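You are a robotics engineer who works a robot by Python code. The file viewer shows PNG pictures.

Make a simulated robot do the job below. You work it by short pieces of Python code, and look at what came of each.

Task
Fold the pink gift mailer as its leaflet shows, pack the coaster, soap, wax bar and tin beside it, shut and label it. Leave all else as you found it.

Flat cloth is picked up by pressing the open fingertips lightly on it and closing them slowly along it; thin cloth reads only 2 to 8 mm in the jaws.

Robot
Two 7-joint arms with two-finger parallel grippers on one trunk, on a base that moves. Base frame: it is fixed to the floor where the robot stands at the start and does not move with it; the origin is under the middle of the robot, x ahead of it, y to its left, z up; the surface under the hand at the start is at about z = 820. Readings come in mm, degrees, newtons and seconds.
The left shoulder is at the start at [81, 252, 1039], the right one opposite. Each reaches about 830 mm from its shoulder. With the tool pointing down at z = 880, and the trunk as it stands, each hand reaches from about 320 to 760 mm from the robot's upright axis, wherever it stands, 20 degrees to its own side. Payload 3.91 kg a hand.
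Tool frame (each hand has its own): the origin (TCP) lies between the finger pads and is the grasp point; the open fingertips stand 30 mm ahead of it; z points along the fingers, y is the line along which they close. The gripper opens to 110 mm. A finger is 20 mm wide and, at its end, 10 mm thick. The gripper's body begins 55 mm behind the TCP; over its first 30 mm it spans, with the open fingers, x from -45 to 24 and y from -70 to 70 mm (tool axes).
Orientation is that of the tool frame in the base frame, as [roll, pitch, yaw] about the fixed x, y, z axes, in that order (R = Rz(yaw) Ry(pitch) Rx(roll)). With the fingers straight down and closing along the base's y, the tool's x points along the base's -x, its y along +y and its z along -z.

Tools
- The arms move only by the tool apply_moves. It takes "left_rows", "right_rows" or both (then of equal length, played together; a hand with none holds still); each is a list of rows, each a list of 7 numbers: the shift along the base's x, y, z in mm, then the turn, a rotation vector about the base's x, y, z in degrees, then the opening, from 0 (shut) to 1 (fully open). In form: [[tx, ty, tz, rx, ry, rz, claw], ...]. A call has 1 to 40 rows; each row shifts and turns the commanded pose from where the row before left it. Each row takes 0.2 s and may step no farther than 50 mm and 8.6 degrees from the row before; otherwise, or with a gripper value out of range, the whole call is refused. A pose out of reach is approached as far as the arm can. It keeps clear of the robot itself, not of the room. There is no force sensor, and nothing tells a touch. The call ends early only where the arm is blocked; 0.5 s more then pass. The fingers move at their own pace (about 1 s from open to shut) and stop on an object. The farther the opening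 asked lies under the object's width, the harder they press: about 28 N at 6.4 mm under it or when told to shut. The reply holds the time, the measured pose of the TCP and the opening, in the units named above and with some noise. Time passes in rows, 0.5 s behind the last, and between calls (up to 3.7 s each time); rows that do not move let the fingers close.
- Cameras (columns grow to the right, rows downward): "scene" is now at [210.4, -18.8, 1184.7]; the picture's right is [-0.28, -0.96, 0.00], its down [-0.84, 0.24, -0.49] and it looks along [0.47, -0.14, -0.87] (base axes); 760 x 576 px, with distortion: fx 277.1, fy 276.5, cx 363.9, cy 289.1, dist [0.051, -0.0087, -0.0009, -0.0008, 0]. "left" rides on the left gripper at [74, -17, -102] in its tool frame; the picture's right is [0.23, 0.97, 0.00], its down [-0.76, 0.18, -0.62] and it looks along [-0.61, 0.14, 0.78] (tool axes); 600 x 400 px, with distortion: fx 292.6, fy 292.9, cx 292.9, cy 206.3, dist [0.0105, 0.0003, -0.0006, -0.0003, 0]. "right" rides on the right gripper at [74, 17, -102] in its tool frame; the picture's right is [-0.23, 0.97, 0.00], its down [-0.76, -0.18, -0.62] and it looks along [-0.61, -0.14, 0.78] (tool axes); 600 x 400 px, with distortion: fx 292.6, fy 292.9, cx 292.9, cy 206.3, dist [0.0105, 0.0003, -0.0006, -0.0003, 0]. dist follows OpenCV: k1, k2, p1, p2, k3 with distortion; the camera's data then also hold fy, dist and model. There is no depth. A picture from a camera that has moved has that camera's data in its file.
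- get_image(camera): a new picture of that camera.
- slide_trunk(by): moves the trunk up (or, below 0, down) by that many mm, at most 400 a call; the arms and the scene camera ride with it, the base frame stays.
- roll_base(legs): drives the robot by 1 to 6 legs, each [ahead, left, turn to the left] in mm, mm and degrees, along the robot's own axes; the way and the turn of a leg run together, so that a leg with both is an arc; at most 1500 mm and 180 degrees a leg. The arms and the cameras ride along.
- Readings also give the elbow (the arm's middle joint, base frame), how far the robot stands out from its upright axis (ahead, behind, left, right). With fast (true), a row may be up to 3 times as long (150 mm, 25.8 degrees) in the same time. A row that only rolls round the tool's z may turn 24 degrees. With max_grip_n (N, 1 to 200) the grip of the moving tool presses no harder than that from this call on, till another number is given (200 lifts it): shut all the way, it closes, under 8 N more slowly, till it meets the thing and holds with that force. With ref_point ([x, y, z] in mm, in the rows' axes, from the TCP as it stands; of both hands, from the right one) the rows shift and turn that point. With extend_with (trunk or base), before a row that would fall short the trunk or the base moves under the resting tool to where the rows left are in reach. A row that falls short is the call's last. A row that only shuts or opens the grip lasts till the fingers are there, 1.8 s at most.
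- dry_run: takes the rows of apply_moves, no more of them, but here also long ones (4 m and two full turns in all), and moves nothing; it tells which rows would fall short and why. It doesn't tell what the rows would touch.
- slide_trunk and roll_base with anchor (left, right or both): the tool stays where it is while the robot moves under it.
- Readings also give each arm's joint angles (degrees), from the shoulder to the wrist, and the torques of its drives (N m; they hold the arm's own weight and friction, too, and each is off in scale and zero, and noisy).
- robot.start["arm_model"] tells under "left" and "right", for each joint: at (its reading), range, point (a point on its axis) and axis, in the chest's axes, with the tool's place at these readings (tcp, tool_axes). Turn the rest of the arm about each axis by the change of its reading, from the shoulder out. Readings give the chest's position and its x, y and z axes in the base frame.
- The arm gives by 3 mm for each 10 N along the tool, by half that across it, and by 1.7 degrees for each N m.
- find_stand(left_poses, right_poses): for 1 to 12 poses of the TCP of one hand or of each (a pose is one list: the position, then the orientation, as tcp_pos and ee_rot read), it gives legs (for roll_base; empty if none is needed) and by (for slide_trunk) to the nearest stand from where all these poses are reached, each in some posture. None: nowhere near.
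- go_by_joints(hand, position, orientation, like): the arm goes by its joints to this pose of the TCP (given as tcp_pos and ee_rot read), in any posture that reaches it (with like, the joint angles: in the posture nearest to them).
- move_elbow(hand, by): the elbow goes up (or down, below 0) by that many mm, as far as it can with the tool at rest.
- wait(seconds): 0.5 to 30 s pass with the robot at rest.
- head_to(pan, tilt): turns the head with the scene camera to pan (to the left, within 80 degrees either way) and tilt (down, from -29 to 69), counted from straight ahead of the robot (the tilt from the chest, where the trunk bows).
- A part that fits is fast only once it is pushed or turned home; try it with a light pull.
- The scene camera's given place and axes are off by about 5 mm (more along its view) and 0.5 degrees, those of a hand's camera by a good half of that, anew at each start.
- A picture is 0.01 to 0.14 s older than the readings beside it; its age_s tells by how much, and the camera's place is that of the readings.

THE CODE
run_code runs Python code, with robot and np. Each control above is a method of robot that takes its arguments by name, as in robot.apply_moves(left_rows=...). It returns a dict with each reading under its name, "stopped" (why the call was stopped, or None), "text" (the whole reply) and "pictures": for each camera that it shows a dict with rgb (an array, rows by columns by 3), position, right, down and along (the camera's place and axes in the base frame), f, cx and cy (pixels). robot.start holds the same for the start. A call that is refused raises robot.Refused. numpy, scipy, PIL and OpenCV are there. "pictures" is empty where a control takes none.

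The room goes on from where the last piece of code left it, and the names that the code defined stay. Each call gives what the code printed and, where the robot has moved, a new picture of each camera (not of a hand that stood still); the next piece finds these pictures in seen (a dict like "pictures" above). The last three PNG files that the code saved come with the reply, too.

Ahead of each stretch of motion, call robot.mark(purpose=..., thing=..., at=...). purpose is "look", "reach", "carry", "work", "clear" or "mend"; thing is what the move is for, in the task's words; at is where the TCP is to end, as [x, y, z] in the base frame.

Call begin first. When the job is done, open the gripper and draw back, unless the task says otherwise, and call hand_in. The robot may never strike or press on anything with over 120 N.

Request:
begin()

```text
The code runs in /workdir/runs/start0.
time: 0.0
left_tcp_pos: [425.3, 77.3, 980.7]
left_ee_rot: [-179.9, 0.1, -179.8]
left_gripper_width: 110.2
left_joint angles: [142.8, 27.7, -87.9, 112.0, 109.9, -93.7, 85.3]
left_joint torques: [16.16, 0.1, 8.42, -1.89, 0.1, 0.15, 0.03]
left_elbow: [373.5, 378.5, 1141.6]
right_tcp_pos: [345.1, -258.6, 1061.6]
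right_ee_rot: [180.0, 0.0, 179.9]
right_gripper_width: 110.1
right_joint angles: [23.8, 131.1, 39.8, 126.9, -43.1, 83.4, -127.4]
right_joint torques: [8.07, 6.99, 5.48, -5.7, -0.01, 0.05, -0.1]
right_elbow: [141.2, -487.9, 1266.2]
trunk travel left (down, up): [-300.0, 214.0]
robot x, y, heading: [2.0, 2.3, 0.1]
stands out: [474.0, 316.0, 440.0, 567.0]
chest position: [64.4, -0.2, 1050.0]
chest axes: [[0.8328, 0.0, -0.5536], [0.0, 1.0, 0.0], [0.5536, 0.0, 0.8328]]
head pan, tilt: [-16.0, 60.5]
at 0 s; pictures: scene, right, left
```

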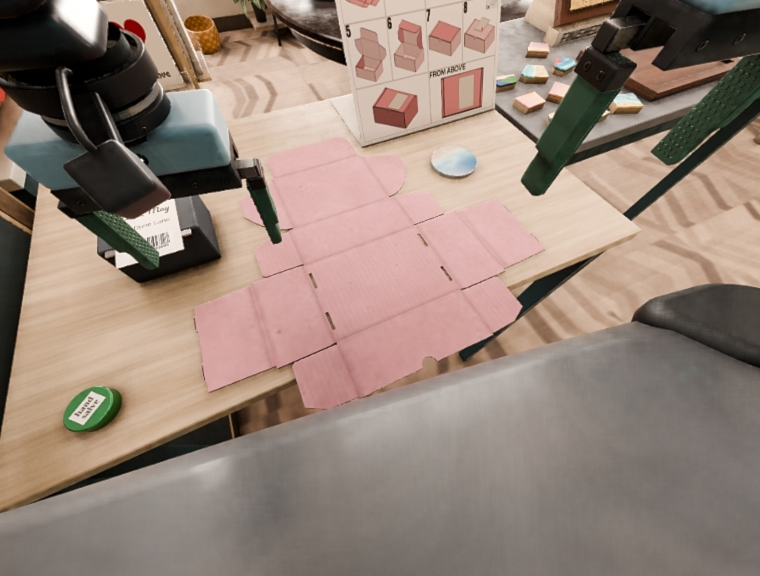

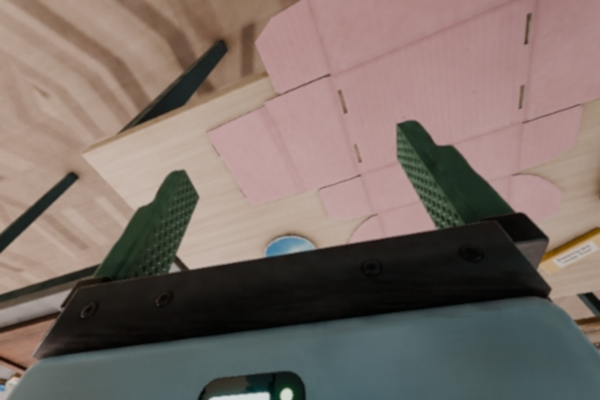

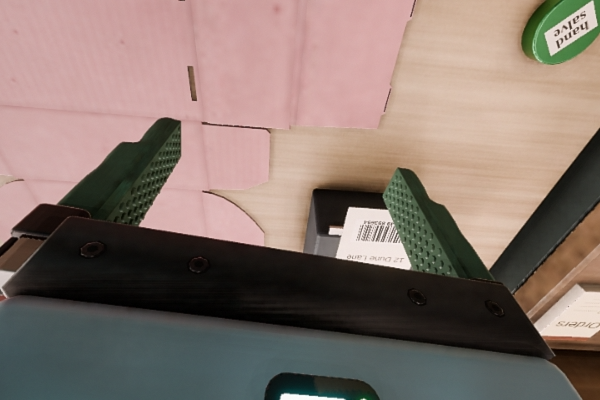

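```python
import os, json
from PIL import Image
print(os.getcwd())
print(robot.start.keys())
print(robot.start['text'])
print(json.dumps(robot.start['arm_model'],default=lambda o: np.array(o).tolist())[:5000])
for k,p in robot.start['pictures'].items():
    print(k,{a:(b if a!='rgb' else b.shape) for a,b in p.items()})
print([m for m in dir(robot) if not m.startswith('_')])
p=robot.start['pictures']['scene']
Image.fromarray(p['rgb']).resize((1520,1152),Image.LANCZOS).save('s0.png')
```

```text
/workdir/runs/start0
dict_keys(['stopped', 'text', 'time', 'left_tcp_pos', 'left_ee_rot', 'left_gripper_width', 'left_joint angles', 'left_joint torques', 'left_elbow', 'right_tcp_pos', 'right_ee_rot', 'right_gripper_width', 'right_joint angles', 'right_joint torques', 'right_elbow', 'trunk travel left (down, up)', 'robot x, y, heading', 'stands out', 'chest position', 'chest axes', 'head pan, tilt', 'pictures', 'arm_model'])
time: 0.0
left_tcp_pos: [425.3, 77.3, 980.7]
left_ee_rot: [-179.9, 0.1, -179.8]
left_gripper_width: 110.2
left_joint angles: [142.8, 27.7, -87.9, 112.0, 109.9, -93.7, 85.3]
left_joint torques: [16.16, 0.1, 8.42, -1.89, 0.1, 0.15, 0.03]
left_elbow: [373.5, 378.5, 1141.6]
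right_tcp_pos: [345.1, -258.6, 1061.6]
right_ee_rot: [180.0, 0.0, 179.9]
right_gripper_width: 110.1
right_joint angles: [23.8, 131.1, 39.8, 126.9, -43.1, 83.4, -127.4]
right_joint torques: [8.07, 6.99, 5.48, -5.7, -0.01, 0.05, -0.1]
right_elbow: [141.2, -487.9, 1266.2]
trunk travel left (down, up): [-300.0, 214.0]
robot x, y, heading: [2.0, 2.3, 0.1]
stands out: [474.0, 316.0, 440.0, 567.0]
chest position: [64.4, -0.2, 1050.0]
chest axes: [[0.8328, 0.0, -0.5536], [0.0, 1.0, 0.0], [0.5536, 0.0, 0.8328]]
head pan, tilt: [-16.0, 60.5]
{"left": {"at": [142.79, 27.74, -87.9, 112.0, 109.88, -93.69, 85.31], "range": [[-66.0, 170.0], [-23.0, 147.0], [-147.0, 147.0], [2.0, 144.0], [-164.0, 164.0], [-115.0, 115.0], [-172.0, 172.0]], "point": [[20.0, 182.0, 0.0], [20.0, 252.0, 0.0], [73.4, 298.5, 70.4], [205.7, 380.4, 246.4], [226.7, 285.6, 280.2], [233.6, 77.9, 301.1], [264.1, 77.9, 255.3]], "axis": [[0.0, -1.0, 0.0], [-0.7965, 0.0, 0.6047], [-0.5352, -0.4655, -0.7049], [0.8062, -0.0324, -0.5907], [-0.0333, 0.9944, -0.1], [-0.8296, -0.0833, -0.5521], [-0.5541, 0.0003, 0.8325]], "slides": [false, false, false, false, false, false, false], "tcp": [338.9, 77.8, 142.9], "tool_axes": [[-0.8325, -0.0016, -0.5541], [-0.0012, 1.0, -0.0012], [0.5541, -0.0003, -0.8325]]}, "right": {"at": [23.79, 131.15, 39.8, 126.88, -43.14, 83.44, -127.42], "range": [[-66.0, 170.0], [-23.0, 147.0], [-147.0, 147.0], [2.0, 144.0], [-164.0, 164.0], [-115.0, 115.0], [-172.0, 172.0]], "point": [[20.0, -182.0, 0.0], [20.0, -252.0, 0.0], [-6.5, -327.2, 60.1], [-53.1, -490.0, 222.9], [5.4, -422.9, 274.4], [123.6, -258.1, 324.4], [154.1, -258.1, 278.6]], "axis": [[0.0, -1.0, 0.0], [-0.915, 0.0, -0.4034], [-0.2654, -0.753, 0.6021], [-0.8191, 0.5056, 0.2712], [0.5661, 0.7888, 0.2393], [-0.6612, 0.6079, -0.4397], [0.5537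, 0.0, -0.8327]], "slides": [false, false, false, false, false, false, false], "tcp": [228.8, -258.1, 166.2], "tool_axes": [[-0.8327, 0.0002, -0.5537], [0.0002, 1.0, 0.0001], [0.5537, 0.0, -0.8327]]}}
scene {'position': array([ 210.4,  -18.8, 1184.7]), 'right': array([-0.2764, -0.961 ,  0.    ]), 'down': array([-0.8368,  0.2407, -0.4917]), 'along': array([ 0.4726, -0.1359, -0.8708]), 'f': 277.1, 'cx': 363.9, 'cy': 289.1, 'fy': 276.5, 'dist': array([ 0.051 , -0.0087, -0.0009, -0.0008,  0.    ]), 'model': 'radial', 'age_s': 0.071, 'rgb': (576, 760, 3)}
right {'position': array([ 272.7, -239.3, 1164.1]), 'right': array([0.229 , 0.9734, 0.0011]), 'down': array([ 0.7621, -0.18  ,  0.6219]), 'along': array([ 0.6056, -0.1416, -0.783 ]), 'f': 292.6, 'cx': 292.9, 'cy': 206.3, 'fy': 292.9, 'dist': array([ 0.0105,  0.0003, -0.0006, -0.0003,  0.    ]), 'model': 'radial', 'age_s': 0.097, 'rgb': (400, 600, 3)}
left {'position': array([ 353. ,   61.4, 1084.7]), 'right': array([-2.292e-01,  9.734e-01, -5.000e-04]), 'down': array([0.7604, 0.1794, 0.6242]), 'along': array([ 0.6076,  0.1427, -0.7812]), 'f': 292.6, 'cx': 292.9, 'cy': 206.3, 'fy': 292.9, 'dist': array([ 0.0105,  0.0003, -0.0006, -0.0003,  0.    ]), 'model': 'radial', 'age_s': 0.072, 'rgb': (400, 600, 3)}
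['Refused', 'start']
at 0 s; pictures: s0.png
```

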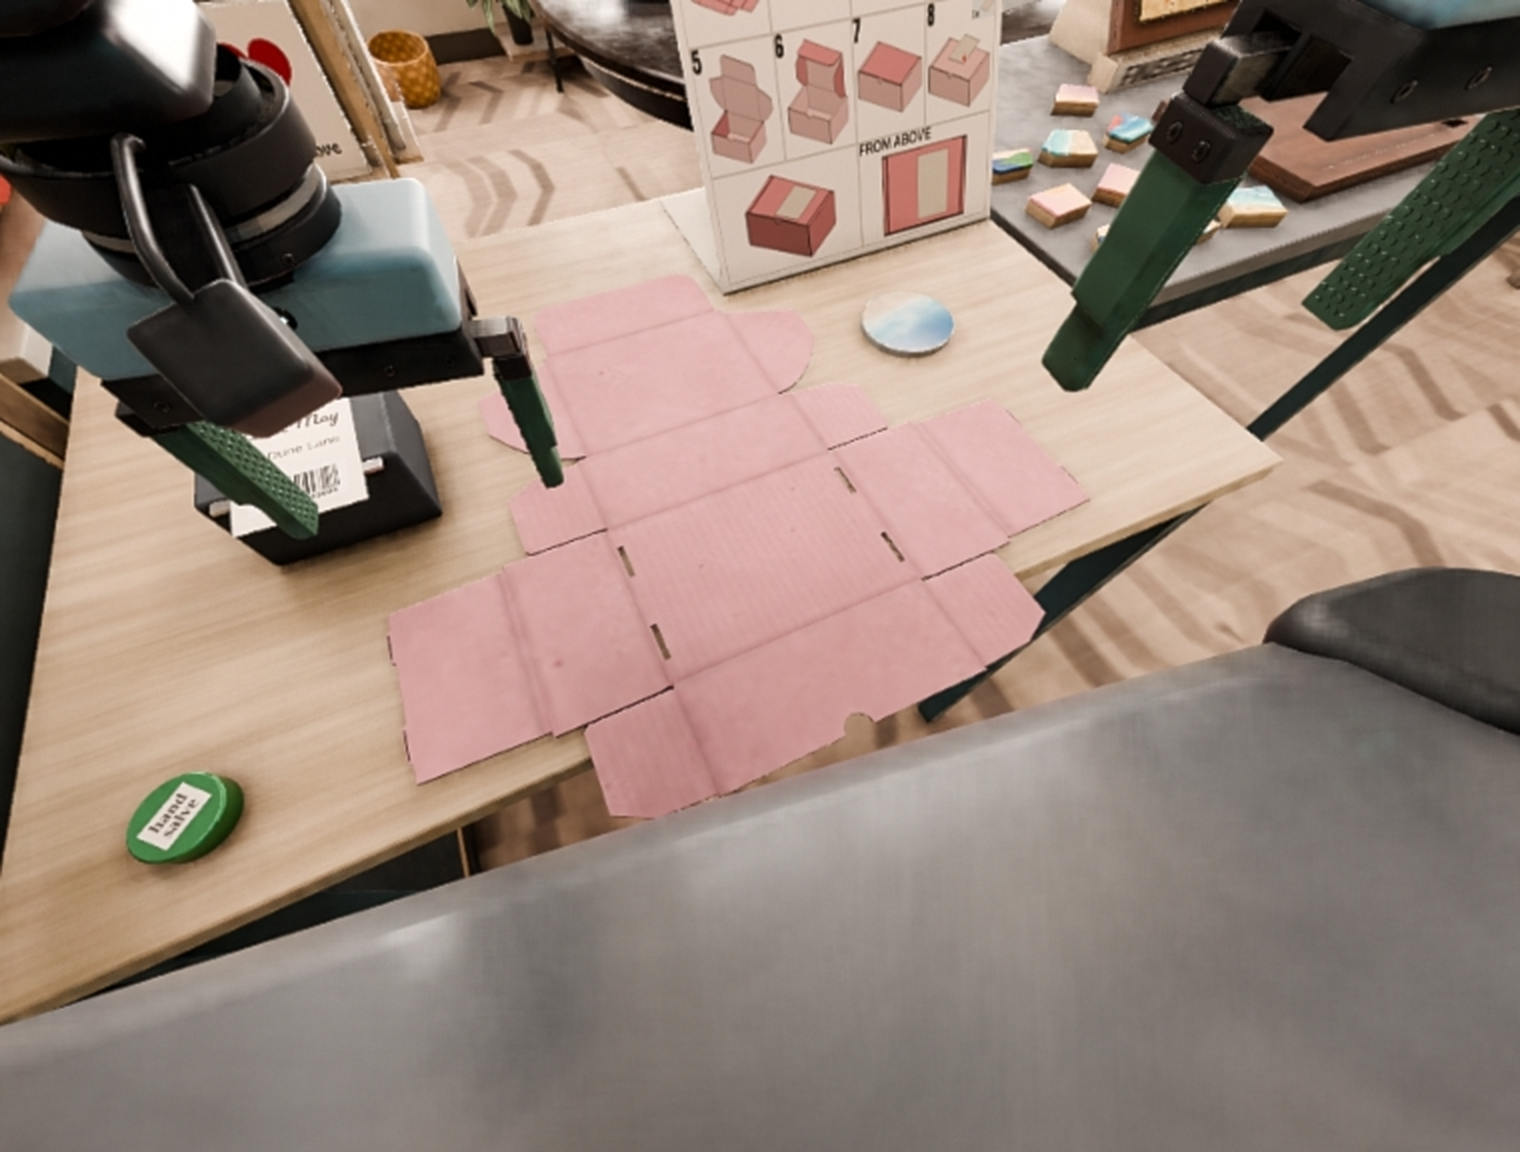

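```python
robot.mark(purpose="look", thing="leaflet", at=[345,-259,1062])
r=robot.head_to(pan=-22,tilt=25)
print(r['text'])
p=robot.get_image(camera='scene')
print(p.keys())
p=p['pictures']['scene']
P1=p
Image.fromarray(p['rgb']).resize((1520,1152),Image.LANCZOS).save('s1.png')
```

```text
time: 1.4
left_tcp_pos: [425.3, 77.3, 980.7]
left_ee_rot: [-179.9, 0.1, -179.8]
left_gripper_width: 110.2
left_joint angles: [142.8, 27.7, -87.9, 112.0, 109.9, -93.7, 85.3]
left_joint torques: [16.11, -0.05, 8.37, -1.86, 0.05, 0.16, 0.03]
left_elbow: [373.5, 378.5, 1141.6]
right_tcp_pos: [345.1, -258.6, 1061.6]
right_ee_rot: [180.0, 0.0, 179.9]
right_gripper_width: 110.1
right_joint angles: [23.8, 131.2, 39.8, 126.9, -43.1, 83.4, -127.4]
right_joint torques: [7.74, 6.94, 5.4, -5.64, -0.03, -0.01, -0.11]
right_elbow: [141.2, -487.9, 1266.2]
trunk travel left (down, up): [-300.0, 214.0]
robot x, y, heading: [2.0, 2.3, 0.1]
stands out: [474.0, 316.0, 440.0, 567.0]
chest position: [64.4, -0.2, 1050.0]
chest axes: [[0.8328, 0.0, -0.5536], [0.0, 1.0, 0.0], [0.5536, 0.0, 0.8328]]
head pan, tilt: [-22.1, 25.0]
dict_keys(['stopped', 'text', 'taken', 'pictures'])
at 1 s; pictures: scene, s1.png
```

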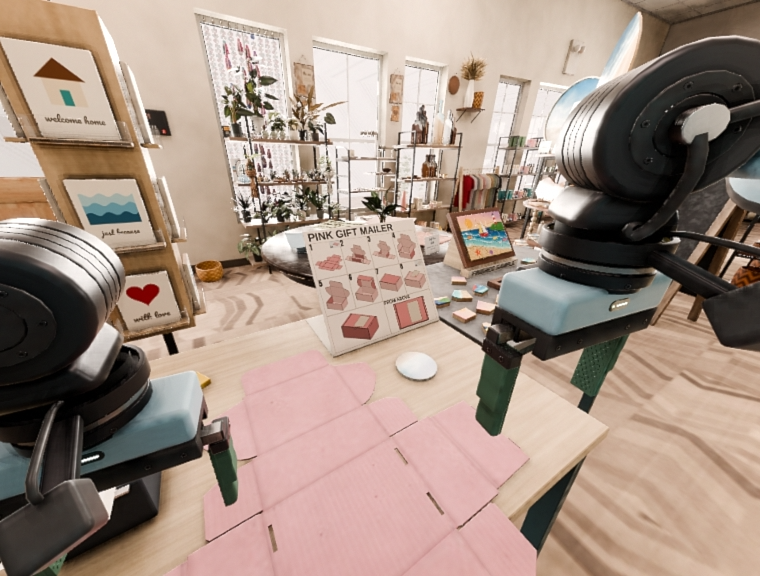

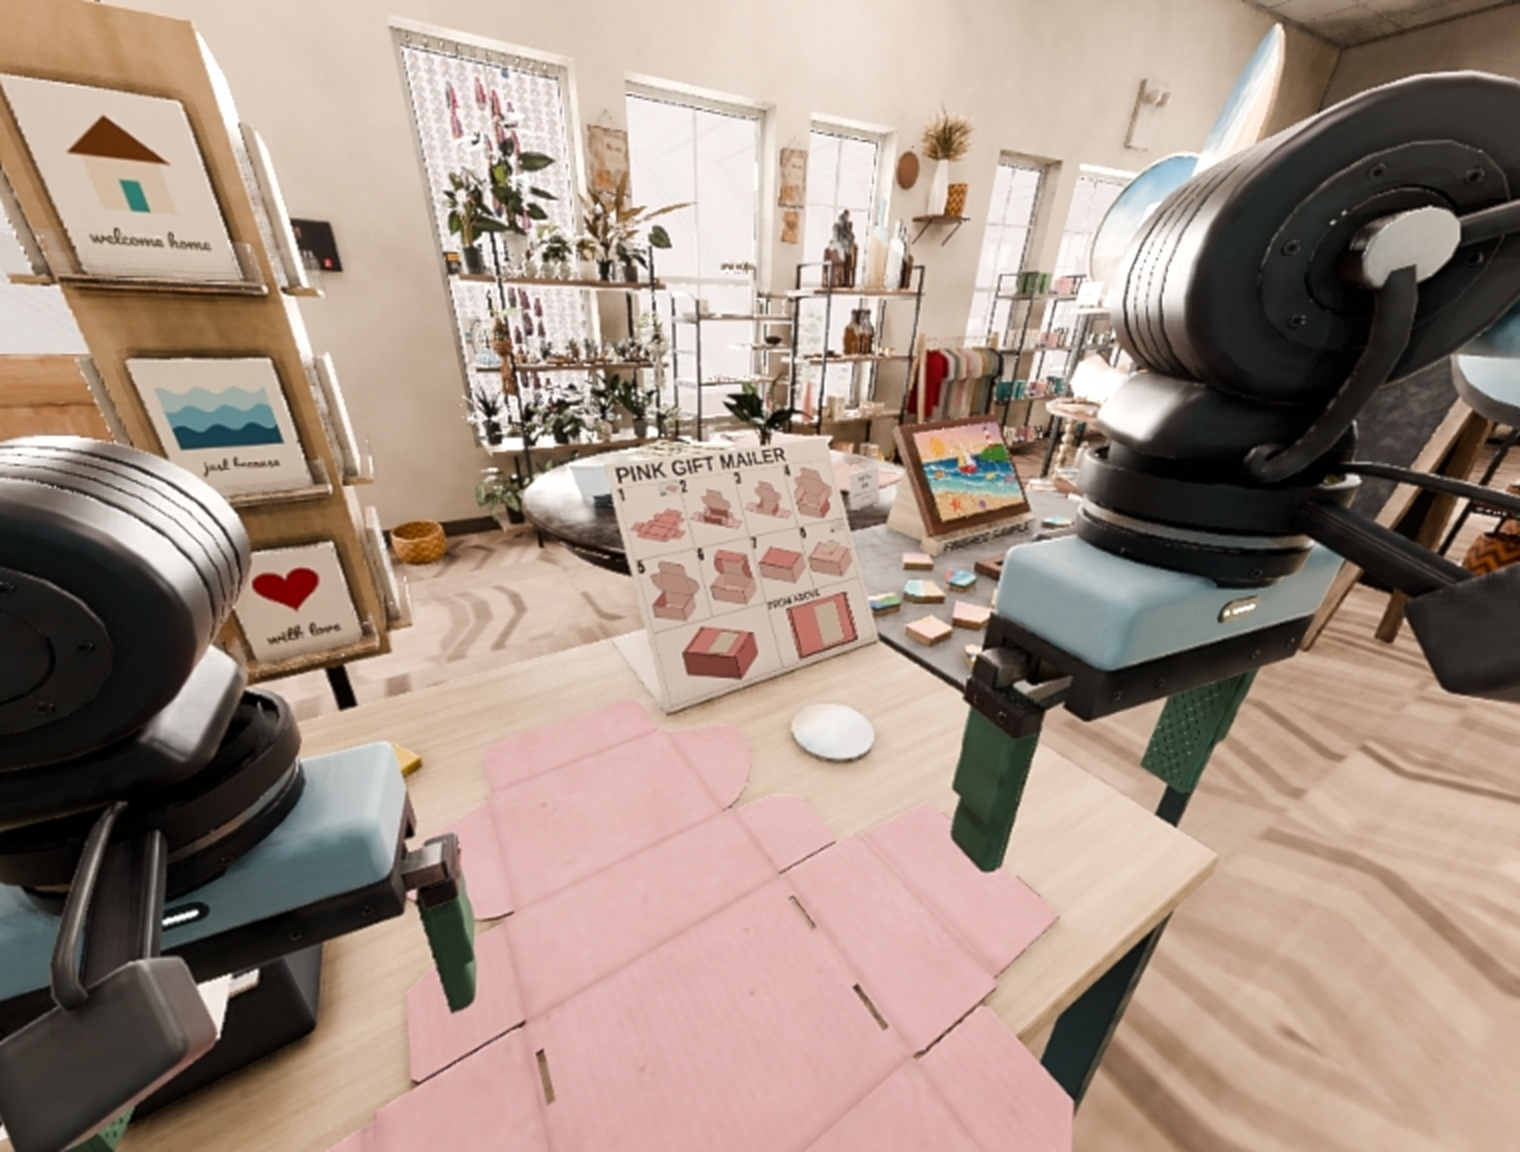

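```python
import cv2
def grab(cam,n=6):
    ims=[];p=None
    for i in range(n):
        p=robot.get_image(camera=cam)['pictures'][cam]
        ims.append(p['rgb'].astype(np.float32))
    p=dict(p);p['rgb']=np.mean(ims,0).clip(0,255).astype(np.uint8)
    return p
def crop(p,x0,y0,x1,y1,s,name):
    im=Image.fromarray(p['rgb'][y0:y1,x0:x1]).resize((int((x1-x0)*s),int((y1-y0)*s)),Image.BICUBIC);im.save(name)
P1=grab('scene',6)
crop(P1,295,210,450,365,8,'leaf.png')
```

```text
at 1 s; pictures: leaf.png
```

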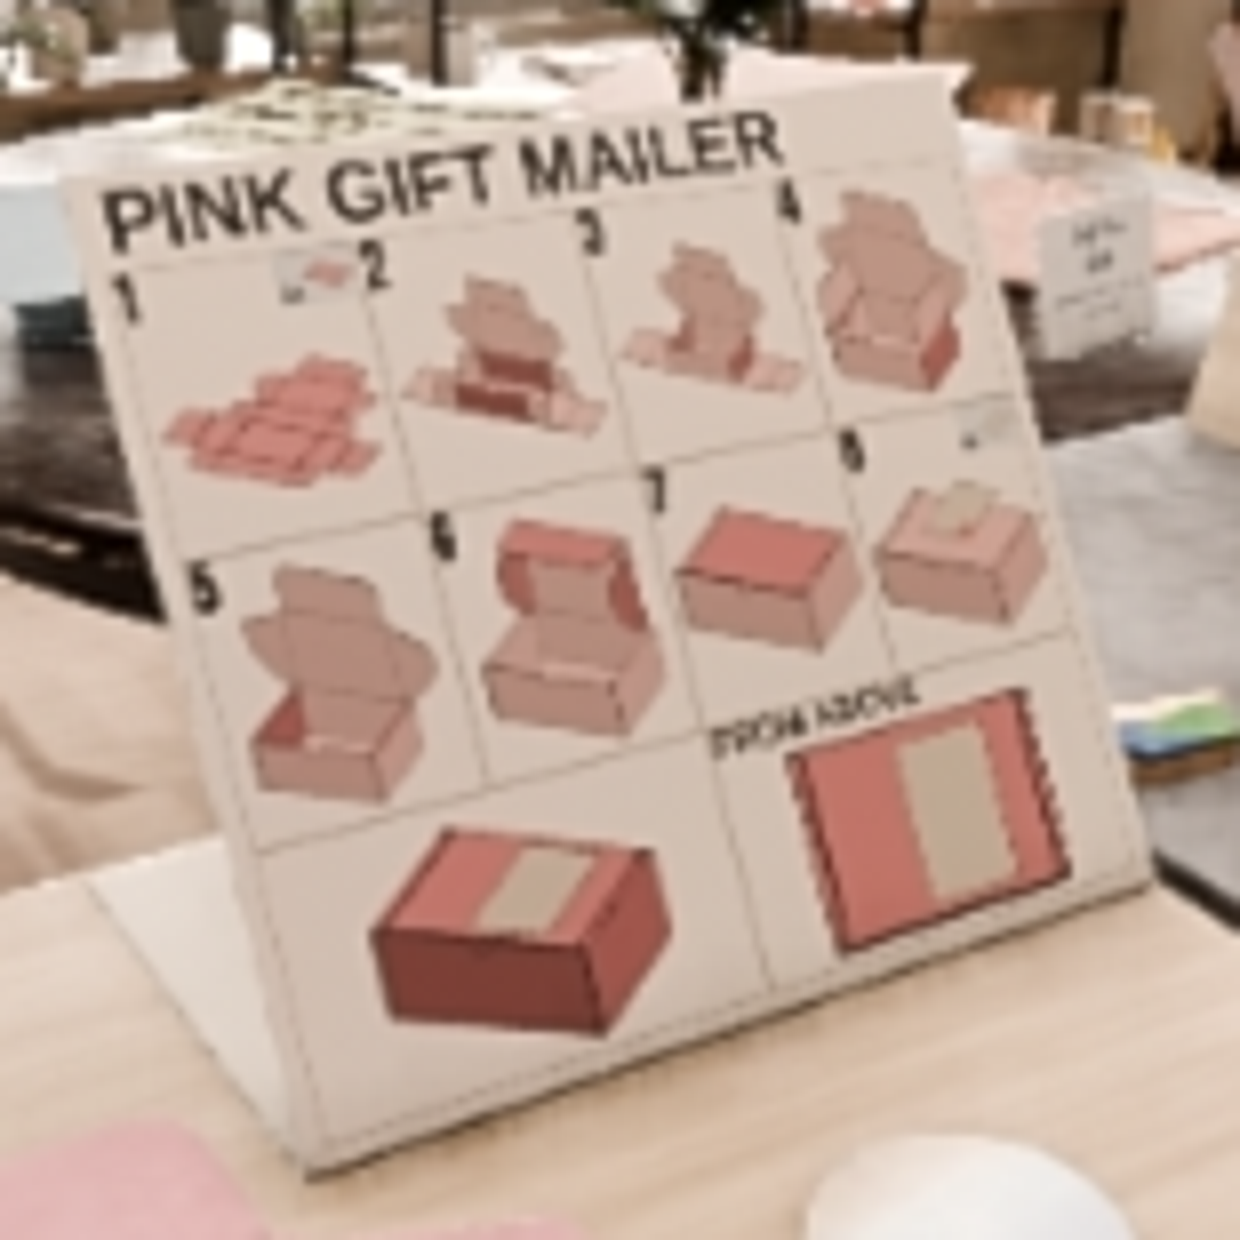

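```python
def K(p): return np.array([[p['f'],0,p['cx']],[0,p.get('fy',p['f']),p['cy']],[0,0,1.]])
def Rc(p): return np.array([p['right'],p['down'],p['along']],float)
def proj(p,X):
    X=np.atleast_2d(np.array(X,float)); c=(X-np.array(p['position']))@Rc(p).T
    x=c[:,0]/c[:,2];y=c[:,1]/c[:,2];k1,k2,p1,p2,k3=p['dist'];r2=x*x+y*y
    r2c=np.minimum(r2,4.0)
    d=1+k1*r2c+k2*r2c**2+k3*r2c**3
    xd=x*d+2*p1*x*y+p2*(r2+2*x*x);yd=y*d+p1*(r2+2*y*y)+2*p2*x*y
    u=np.stack([p['f']*xd+p['cx'],p.get('fy',p['f'])*yd+p['cy']],1)
    u[c[:,2]<1]=-1e4
    return u
def ray(p,uv):
    uv=np.array(uv,float).reshape(-1,1,2)
    n=cv2.undistortPointsIter(uv,K(p),np.array(p['dist'],float),None,None,(cv2.TERM_CRITERIA_COUNT|cv2.TERM_CRITERIA_EPS,100,1e-9)).reshape(-1,2)
    d=np.c_[n,np.ones(len(n))]@Rc(p)
    return d/np.linalg.norm(d,axis=1,keepdims=True)
def onz(p,uv,z=820):
    d=ray(p,uv);o=np.array(p['position']);t=(z-o[2])/d[:,2]
    return o+d*t[:,None]
def onplane(p,uv,pt,n):
    d=ray(p,uv);o=np.array(p['position']);n=np.array(n,float);t=((np.array(pt)-o)@n)/(d@n)
    return o+d*t[:,None]
def tri(obs):
    A=np.zeros((3,3));b=np.zeros(3)
    for p,uv in obs:
        d=ray(p,uv)[0];M=np.eye(3)-np.outer(d,d);A+=M;b+=M@np.array(p['position'])
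    X=np.linalg.solve(A,b)
    return X,[np.round(proj(p,X)[0]-uv,1) for p,uv in obs]
def top(p,name,z=820,xr=(150,800),yr=(-450,450),s=1.6,grid=50):
    W=int((yr[1]-yr[0])*s);H=int((xr[1]-xr[0])*s)
    yy,xx=np.meshgrid(yr[1]-np.arange(W)/s,xr[1]-np.arange(H)/s)
    u=proj(p,np.c_[xx.ravel(),yy.ravel(),np.full(xx.size,z)]).astype(np.float32)
    im=cv2.remap(p['rgb'],u[:,0].reshape(H,W),u[:,1].reshape(H,W),cv2.INTER_CUBIC)
    if grid:
        ov=im.copy()
        for x in range(int(np.ceil(xr[0]/grid))*grid,int(xr[1]),grid):
            v=int((xr[1]-x)*s);cv2.line(ov,(0,v),(W,v),(0,0,255),1);cv2.putText(im,str(x),(2,v-2),0,0.45,(0,0,255),1);cv2.putText(ov,str(x),(2,v-2),0,0.45,(0,0,255),1)
        for y in range(int(np.ceil(yr[0]/grid))*grid,int(yr[1]),grid):
            v=int((yr[1]-y)*s);cv2.line(ov,(v,0),(v,H),(0,0,255),1);cv2.putText(im,str(y),(v+2,12),0,0.45,(0,0,255),1);cv2.putText(ov,str(y),(v+2,12),0,0.45,(0,0,255),1)
        im=cv2.addWeighted(im,0.7,ov,0.3,0)
    if name: Image.fromarray(im).save(name)
    return im
S0=robot.start['pictures']['scene'];L0=robot.start['pictures']['left'];R0=robot.start['pictures']['right']
robot.mark(purpose="look", thing="soap, wax bar and label", at=[425,77,981])
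r=robot.head_to(pan=22,tilt=52)
P2=grab('scene',4)
Image.fromarray(P2['rgb']).resize((1520,1152),Image.LANCZOS).save('s2.png')
top(S0,'t0.png');top(R0,'t1.png');
```

```text
at 3 s; pictures: scene, s2.png, t0.png, t1.png
```

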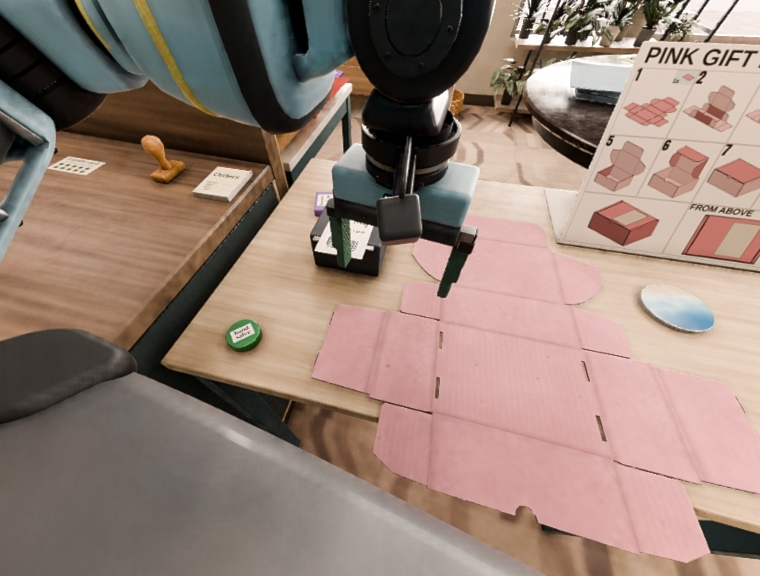

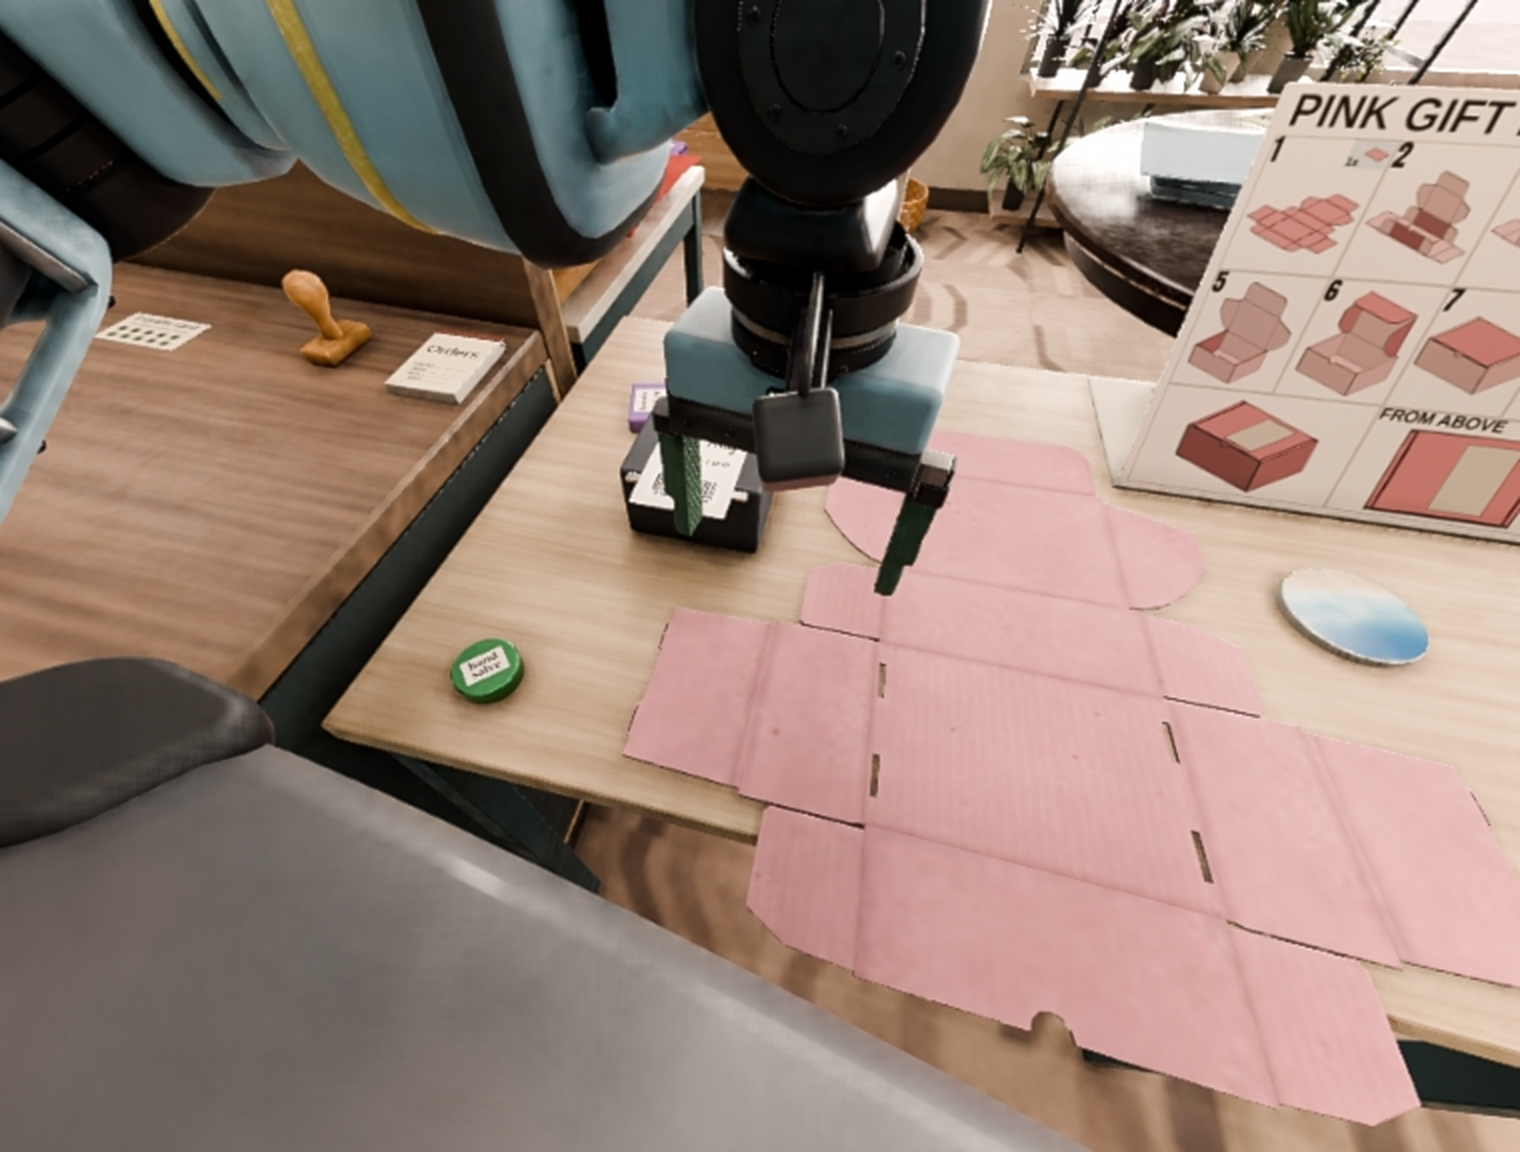

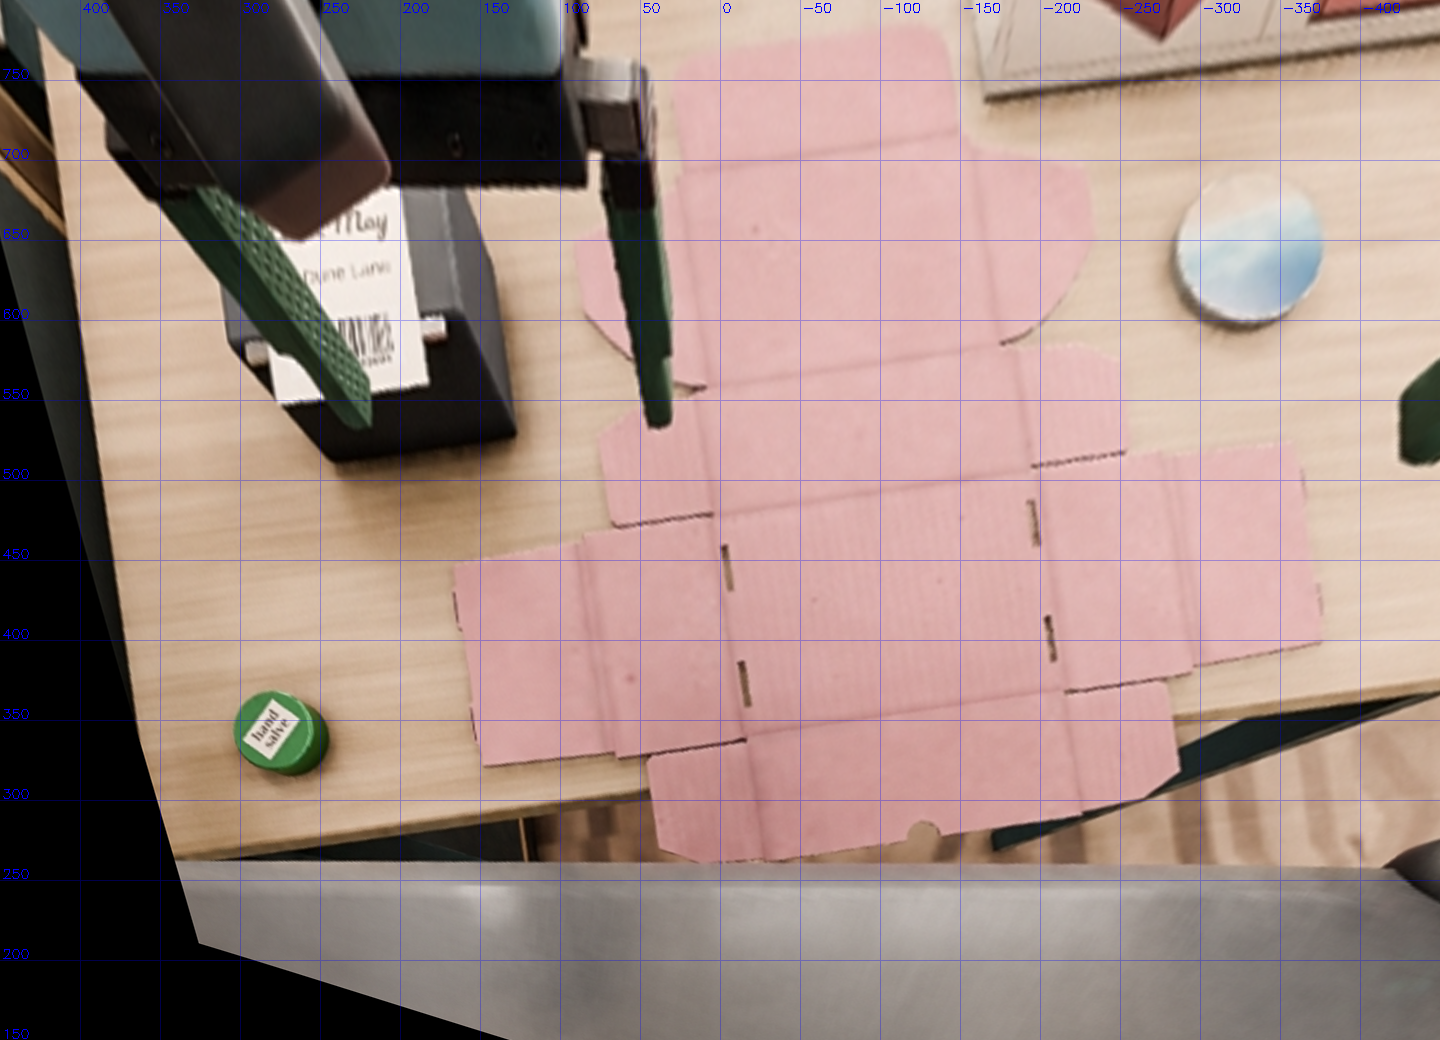

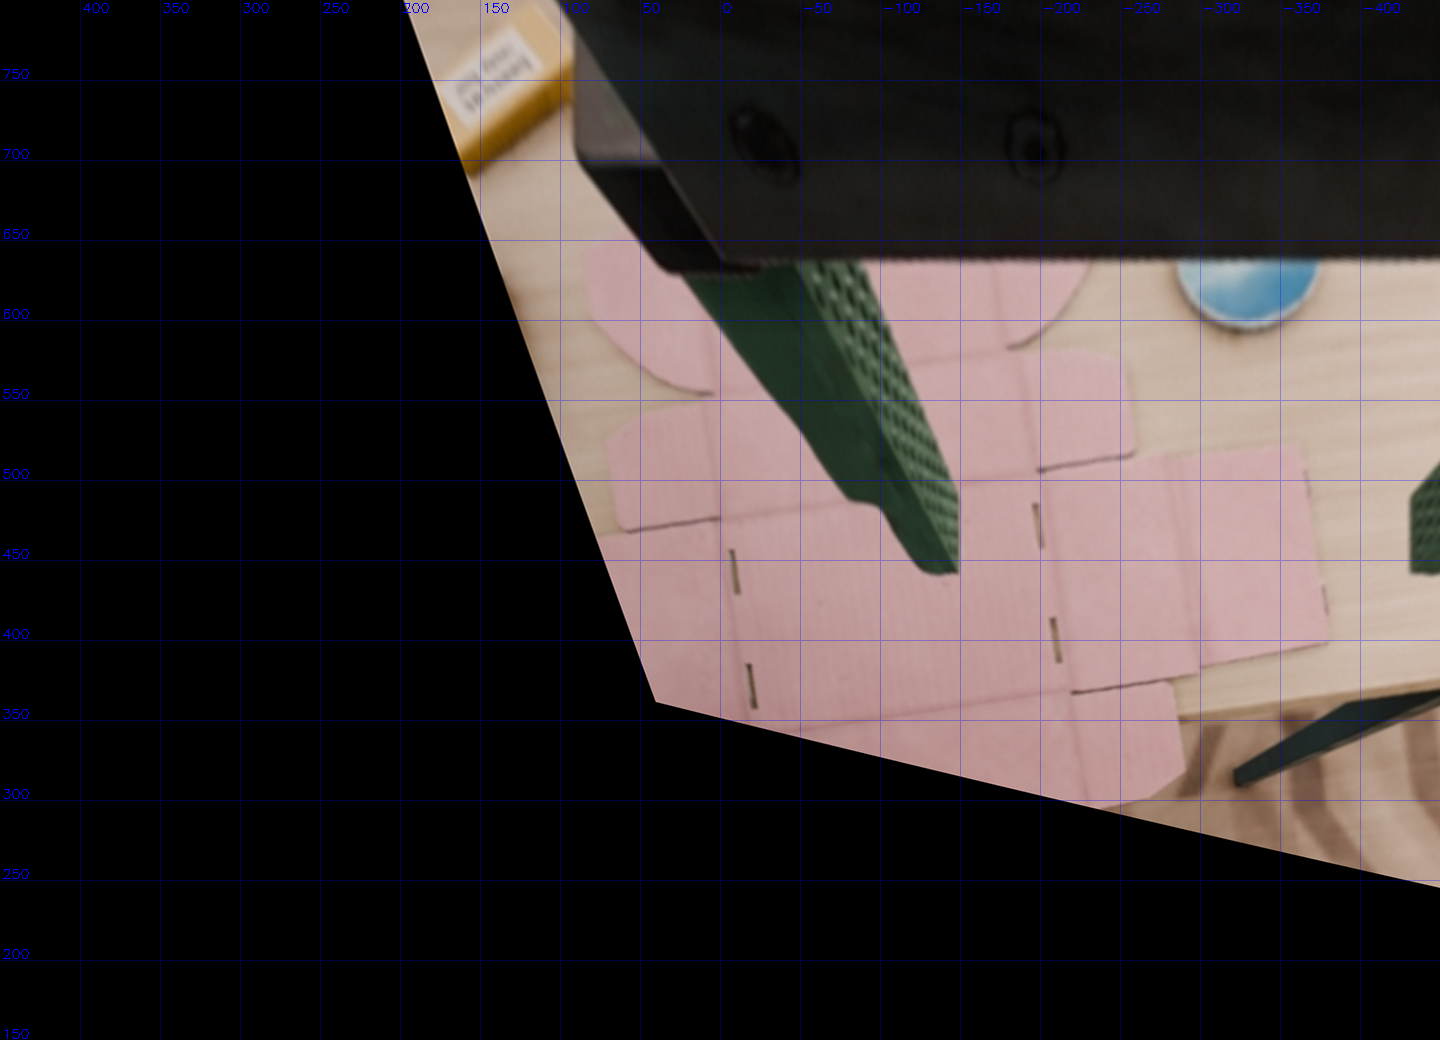

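```python
L1=grab('left',6);R1=grab('right',6)
Image.fromarray(L1['rgb']).resize((1800,1200),Image.BICUBIC).save('l1.png')
top(P2,'t2.png',xr=(230,800),yr=(-400,200),s=2.5,grid=50)
top(L1,'t3.png',xr=(300,700),yr=(-150,350),s=3,grid=50);
```

```text
at 3 s; pictures: l1.png, t2.png, t3.png
```

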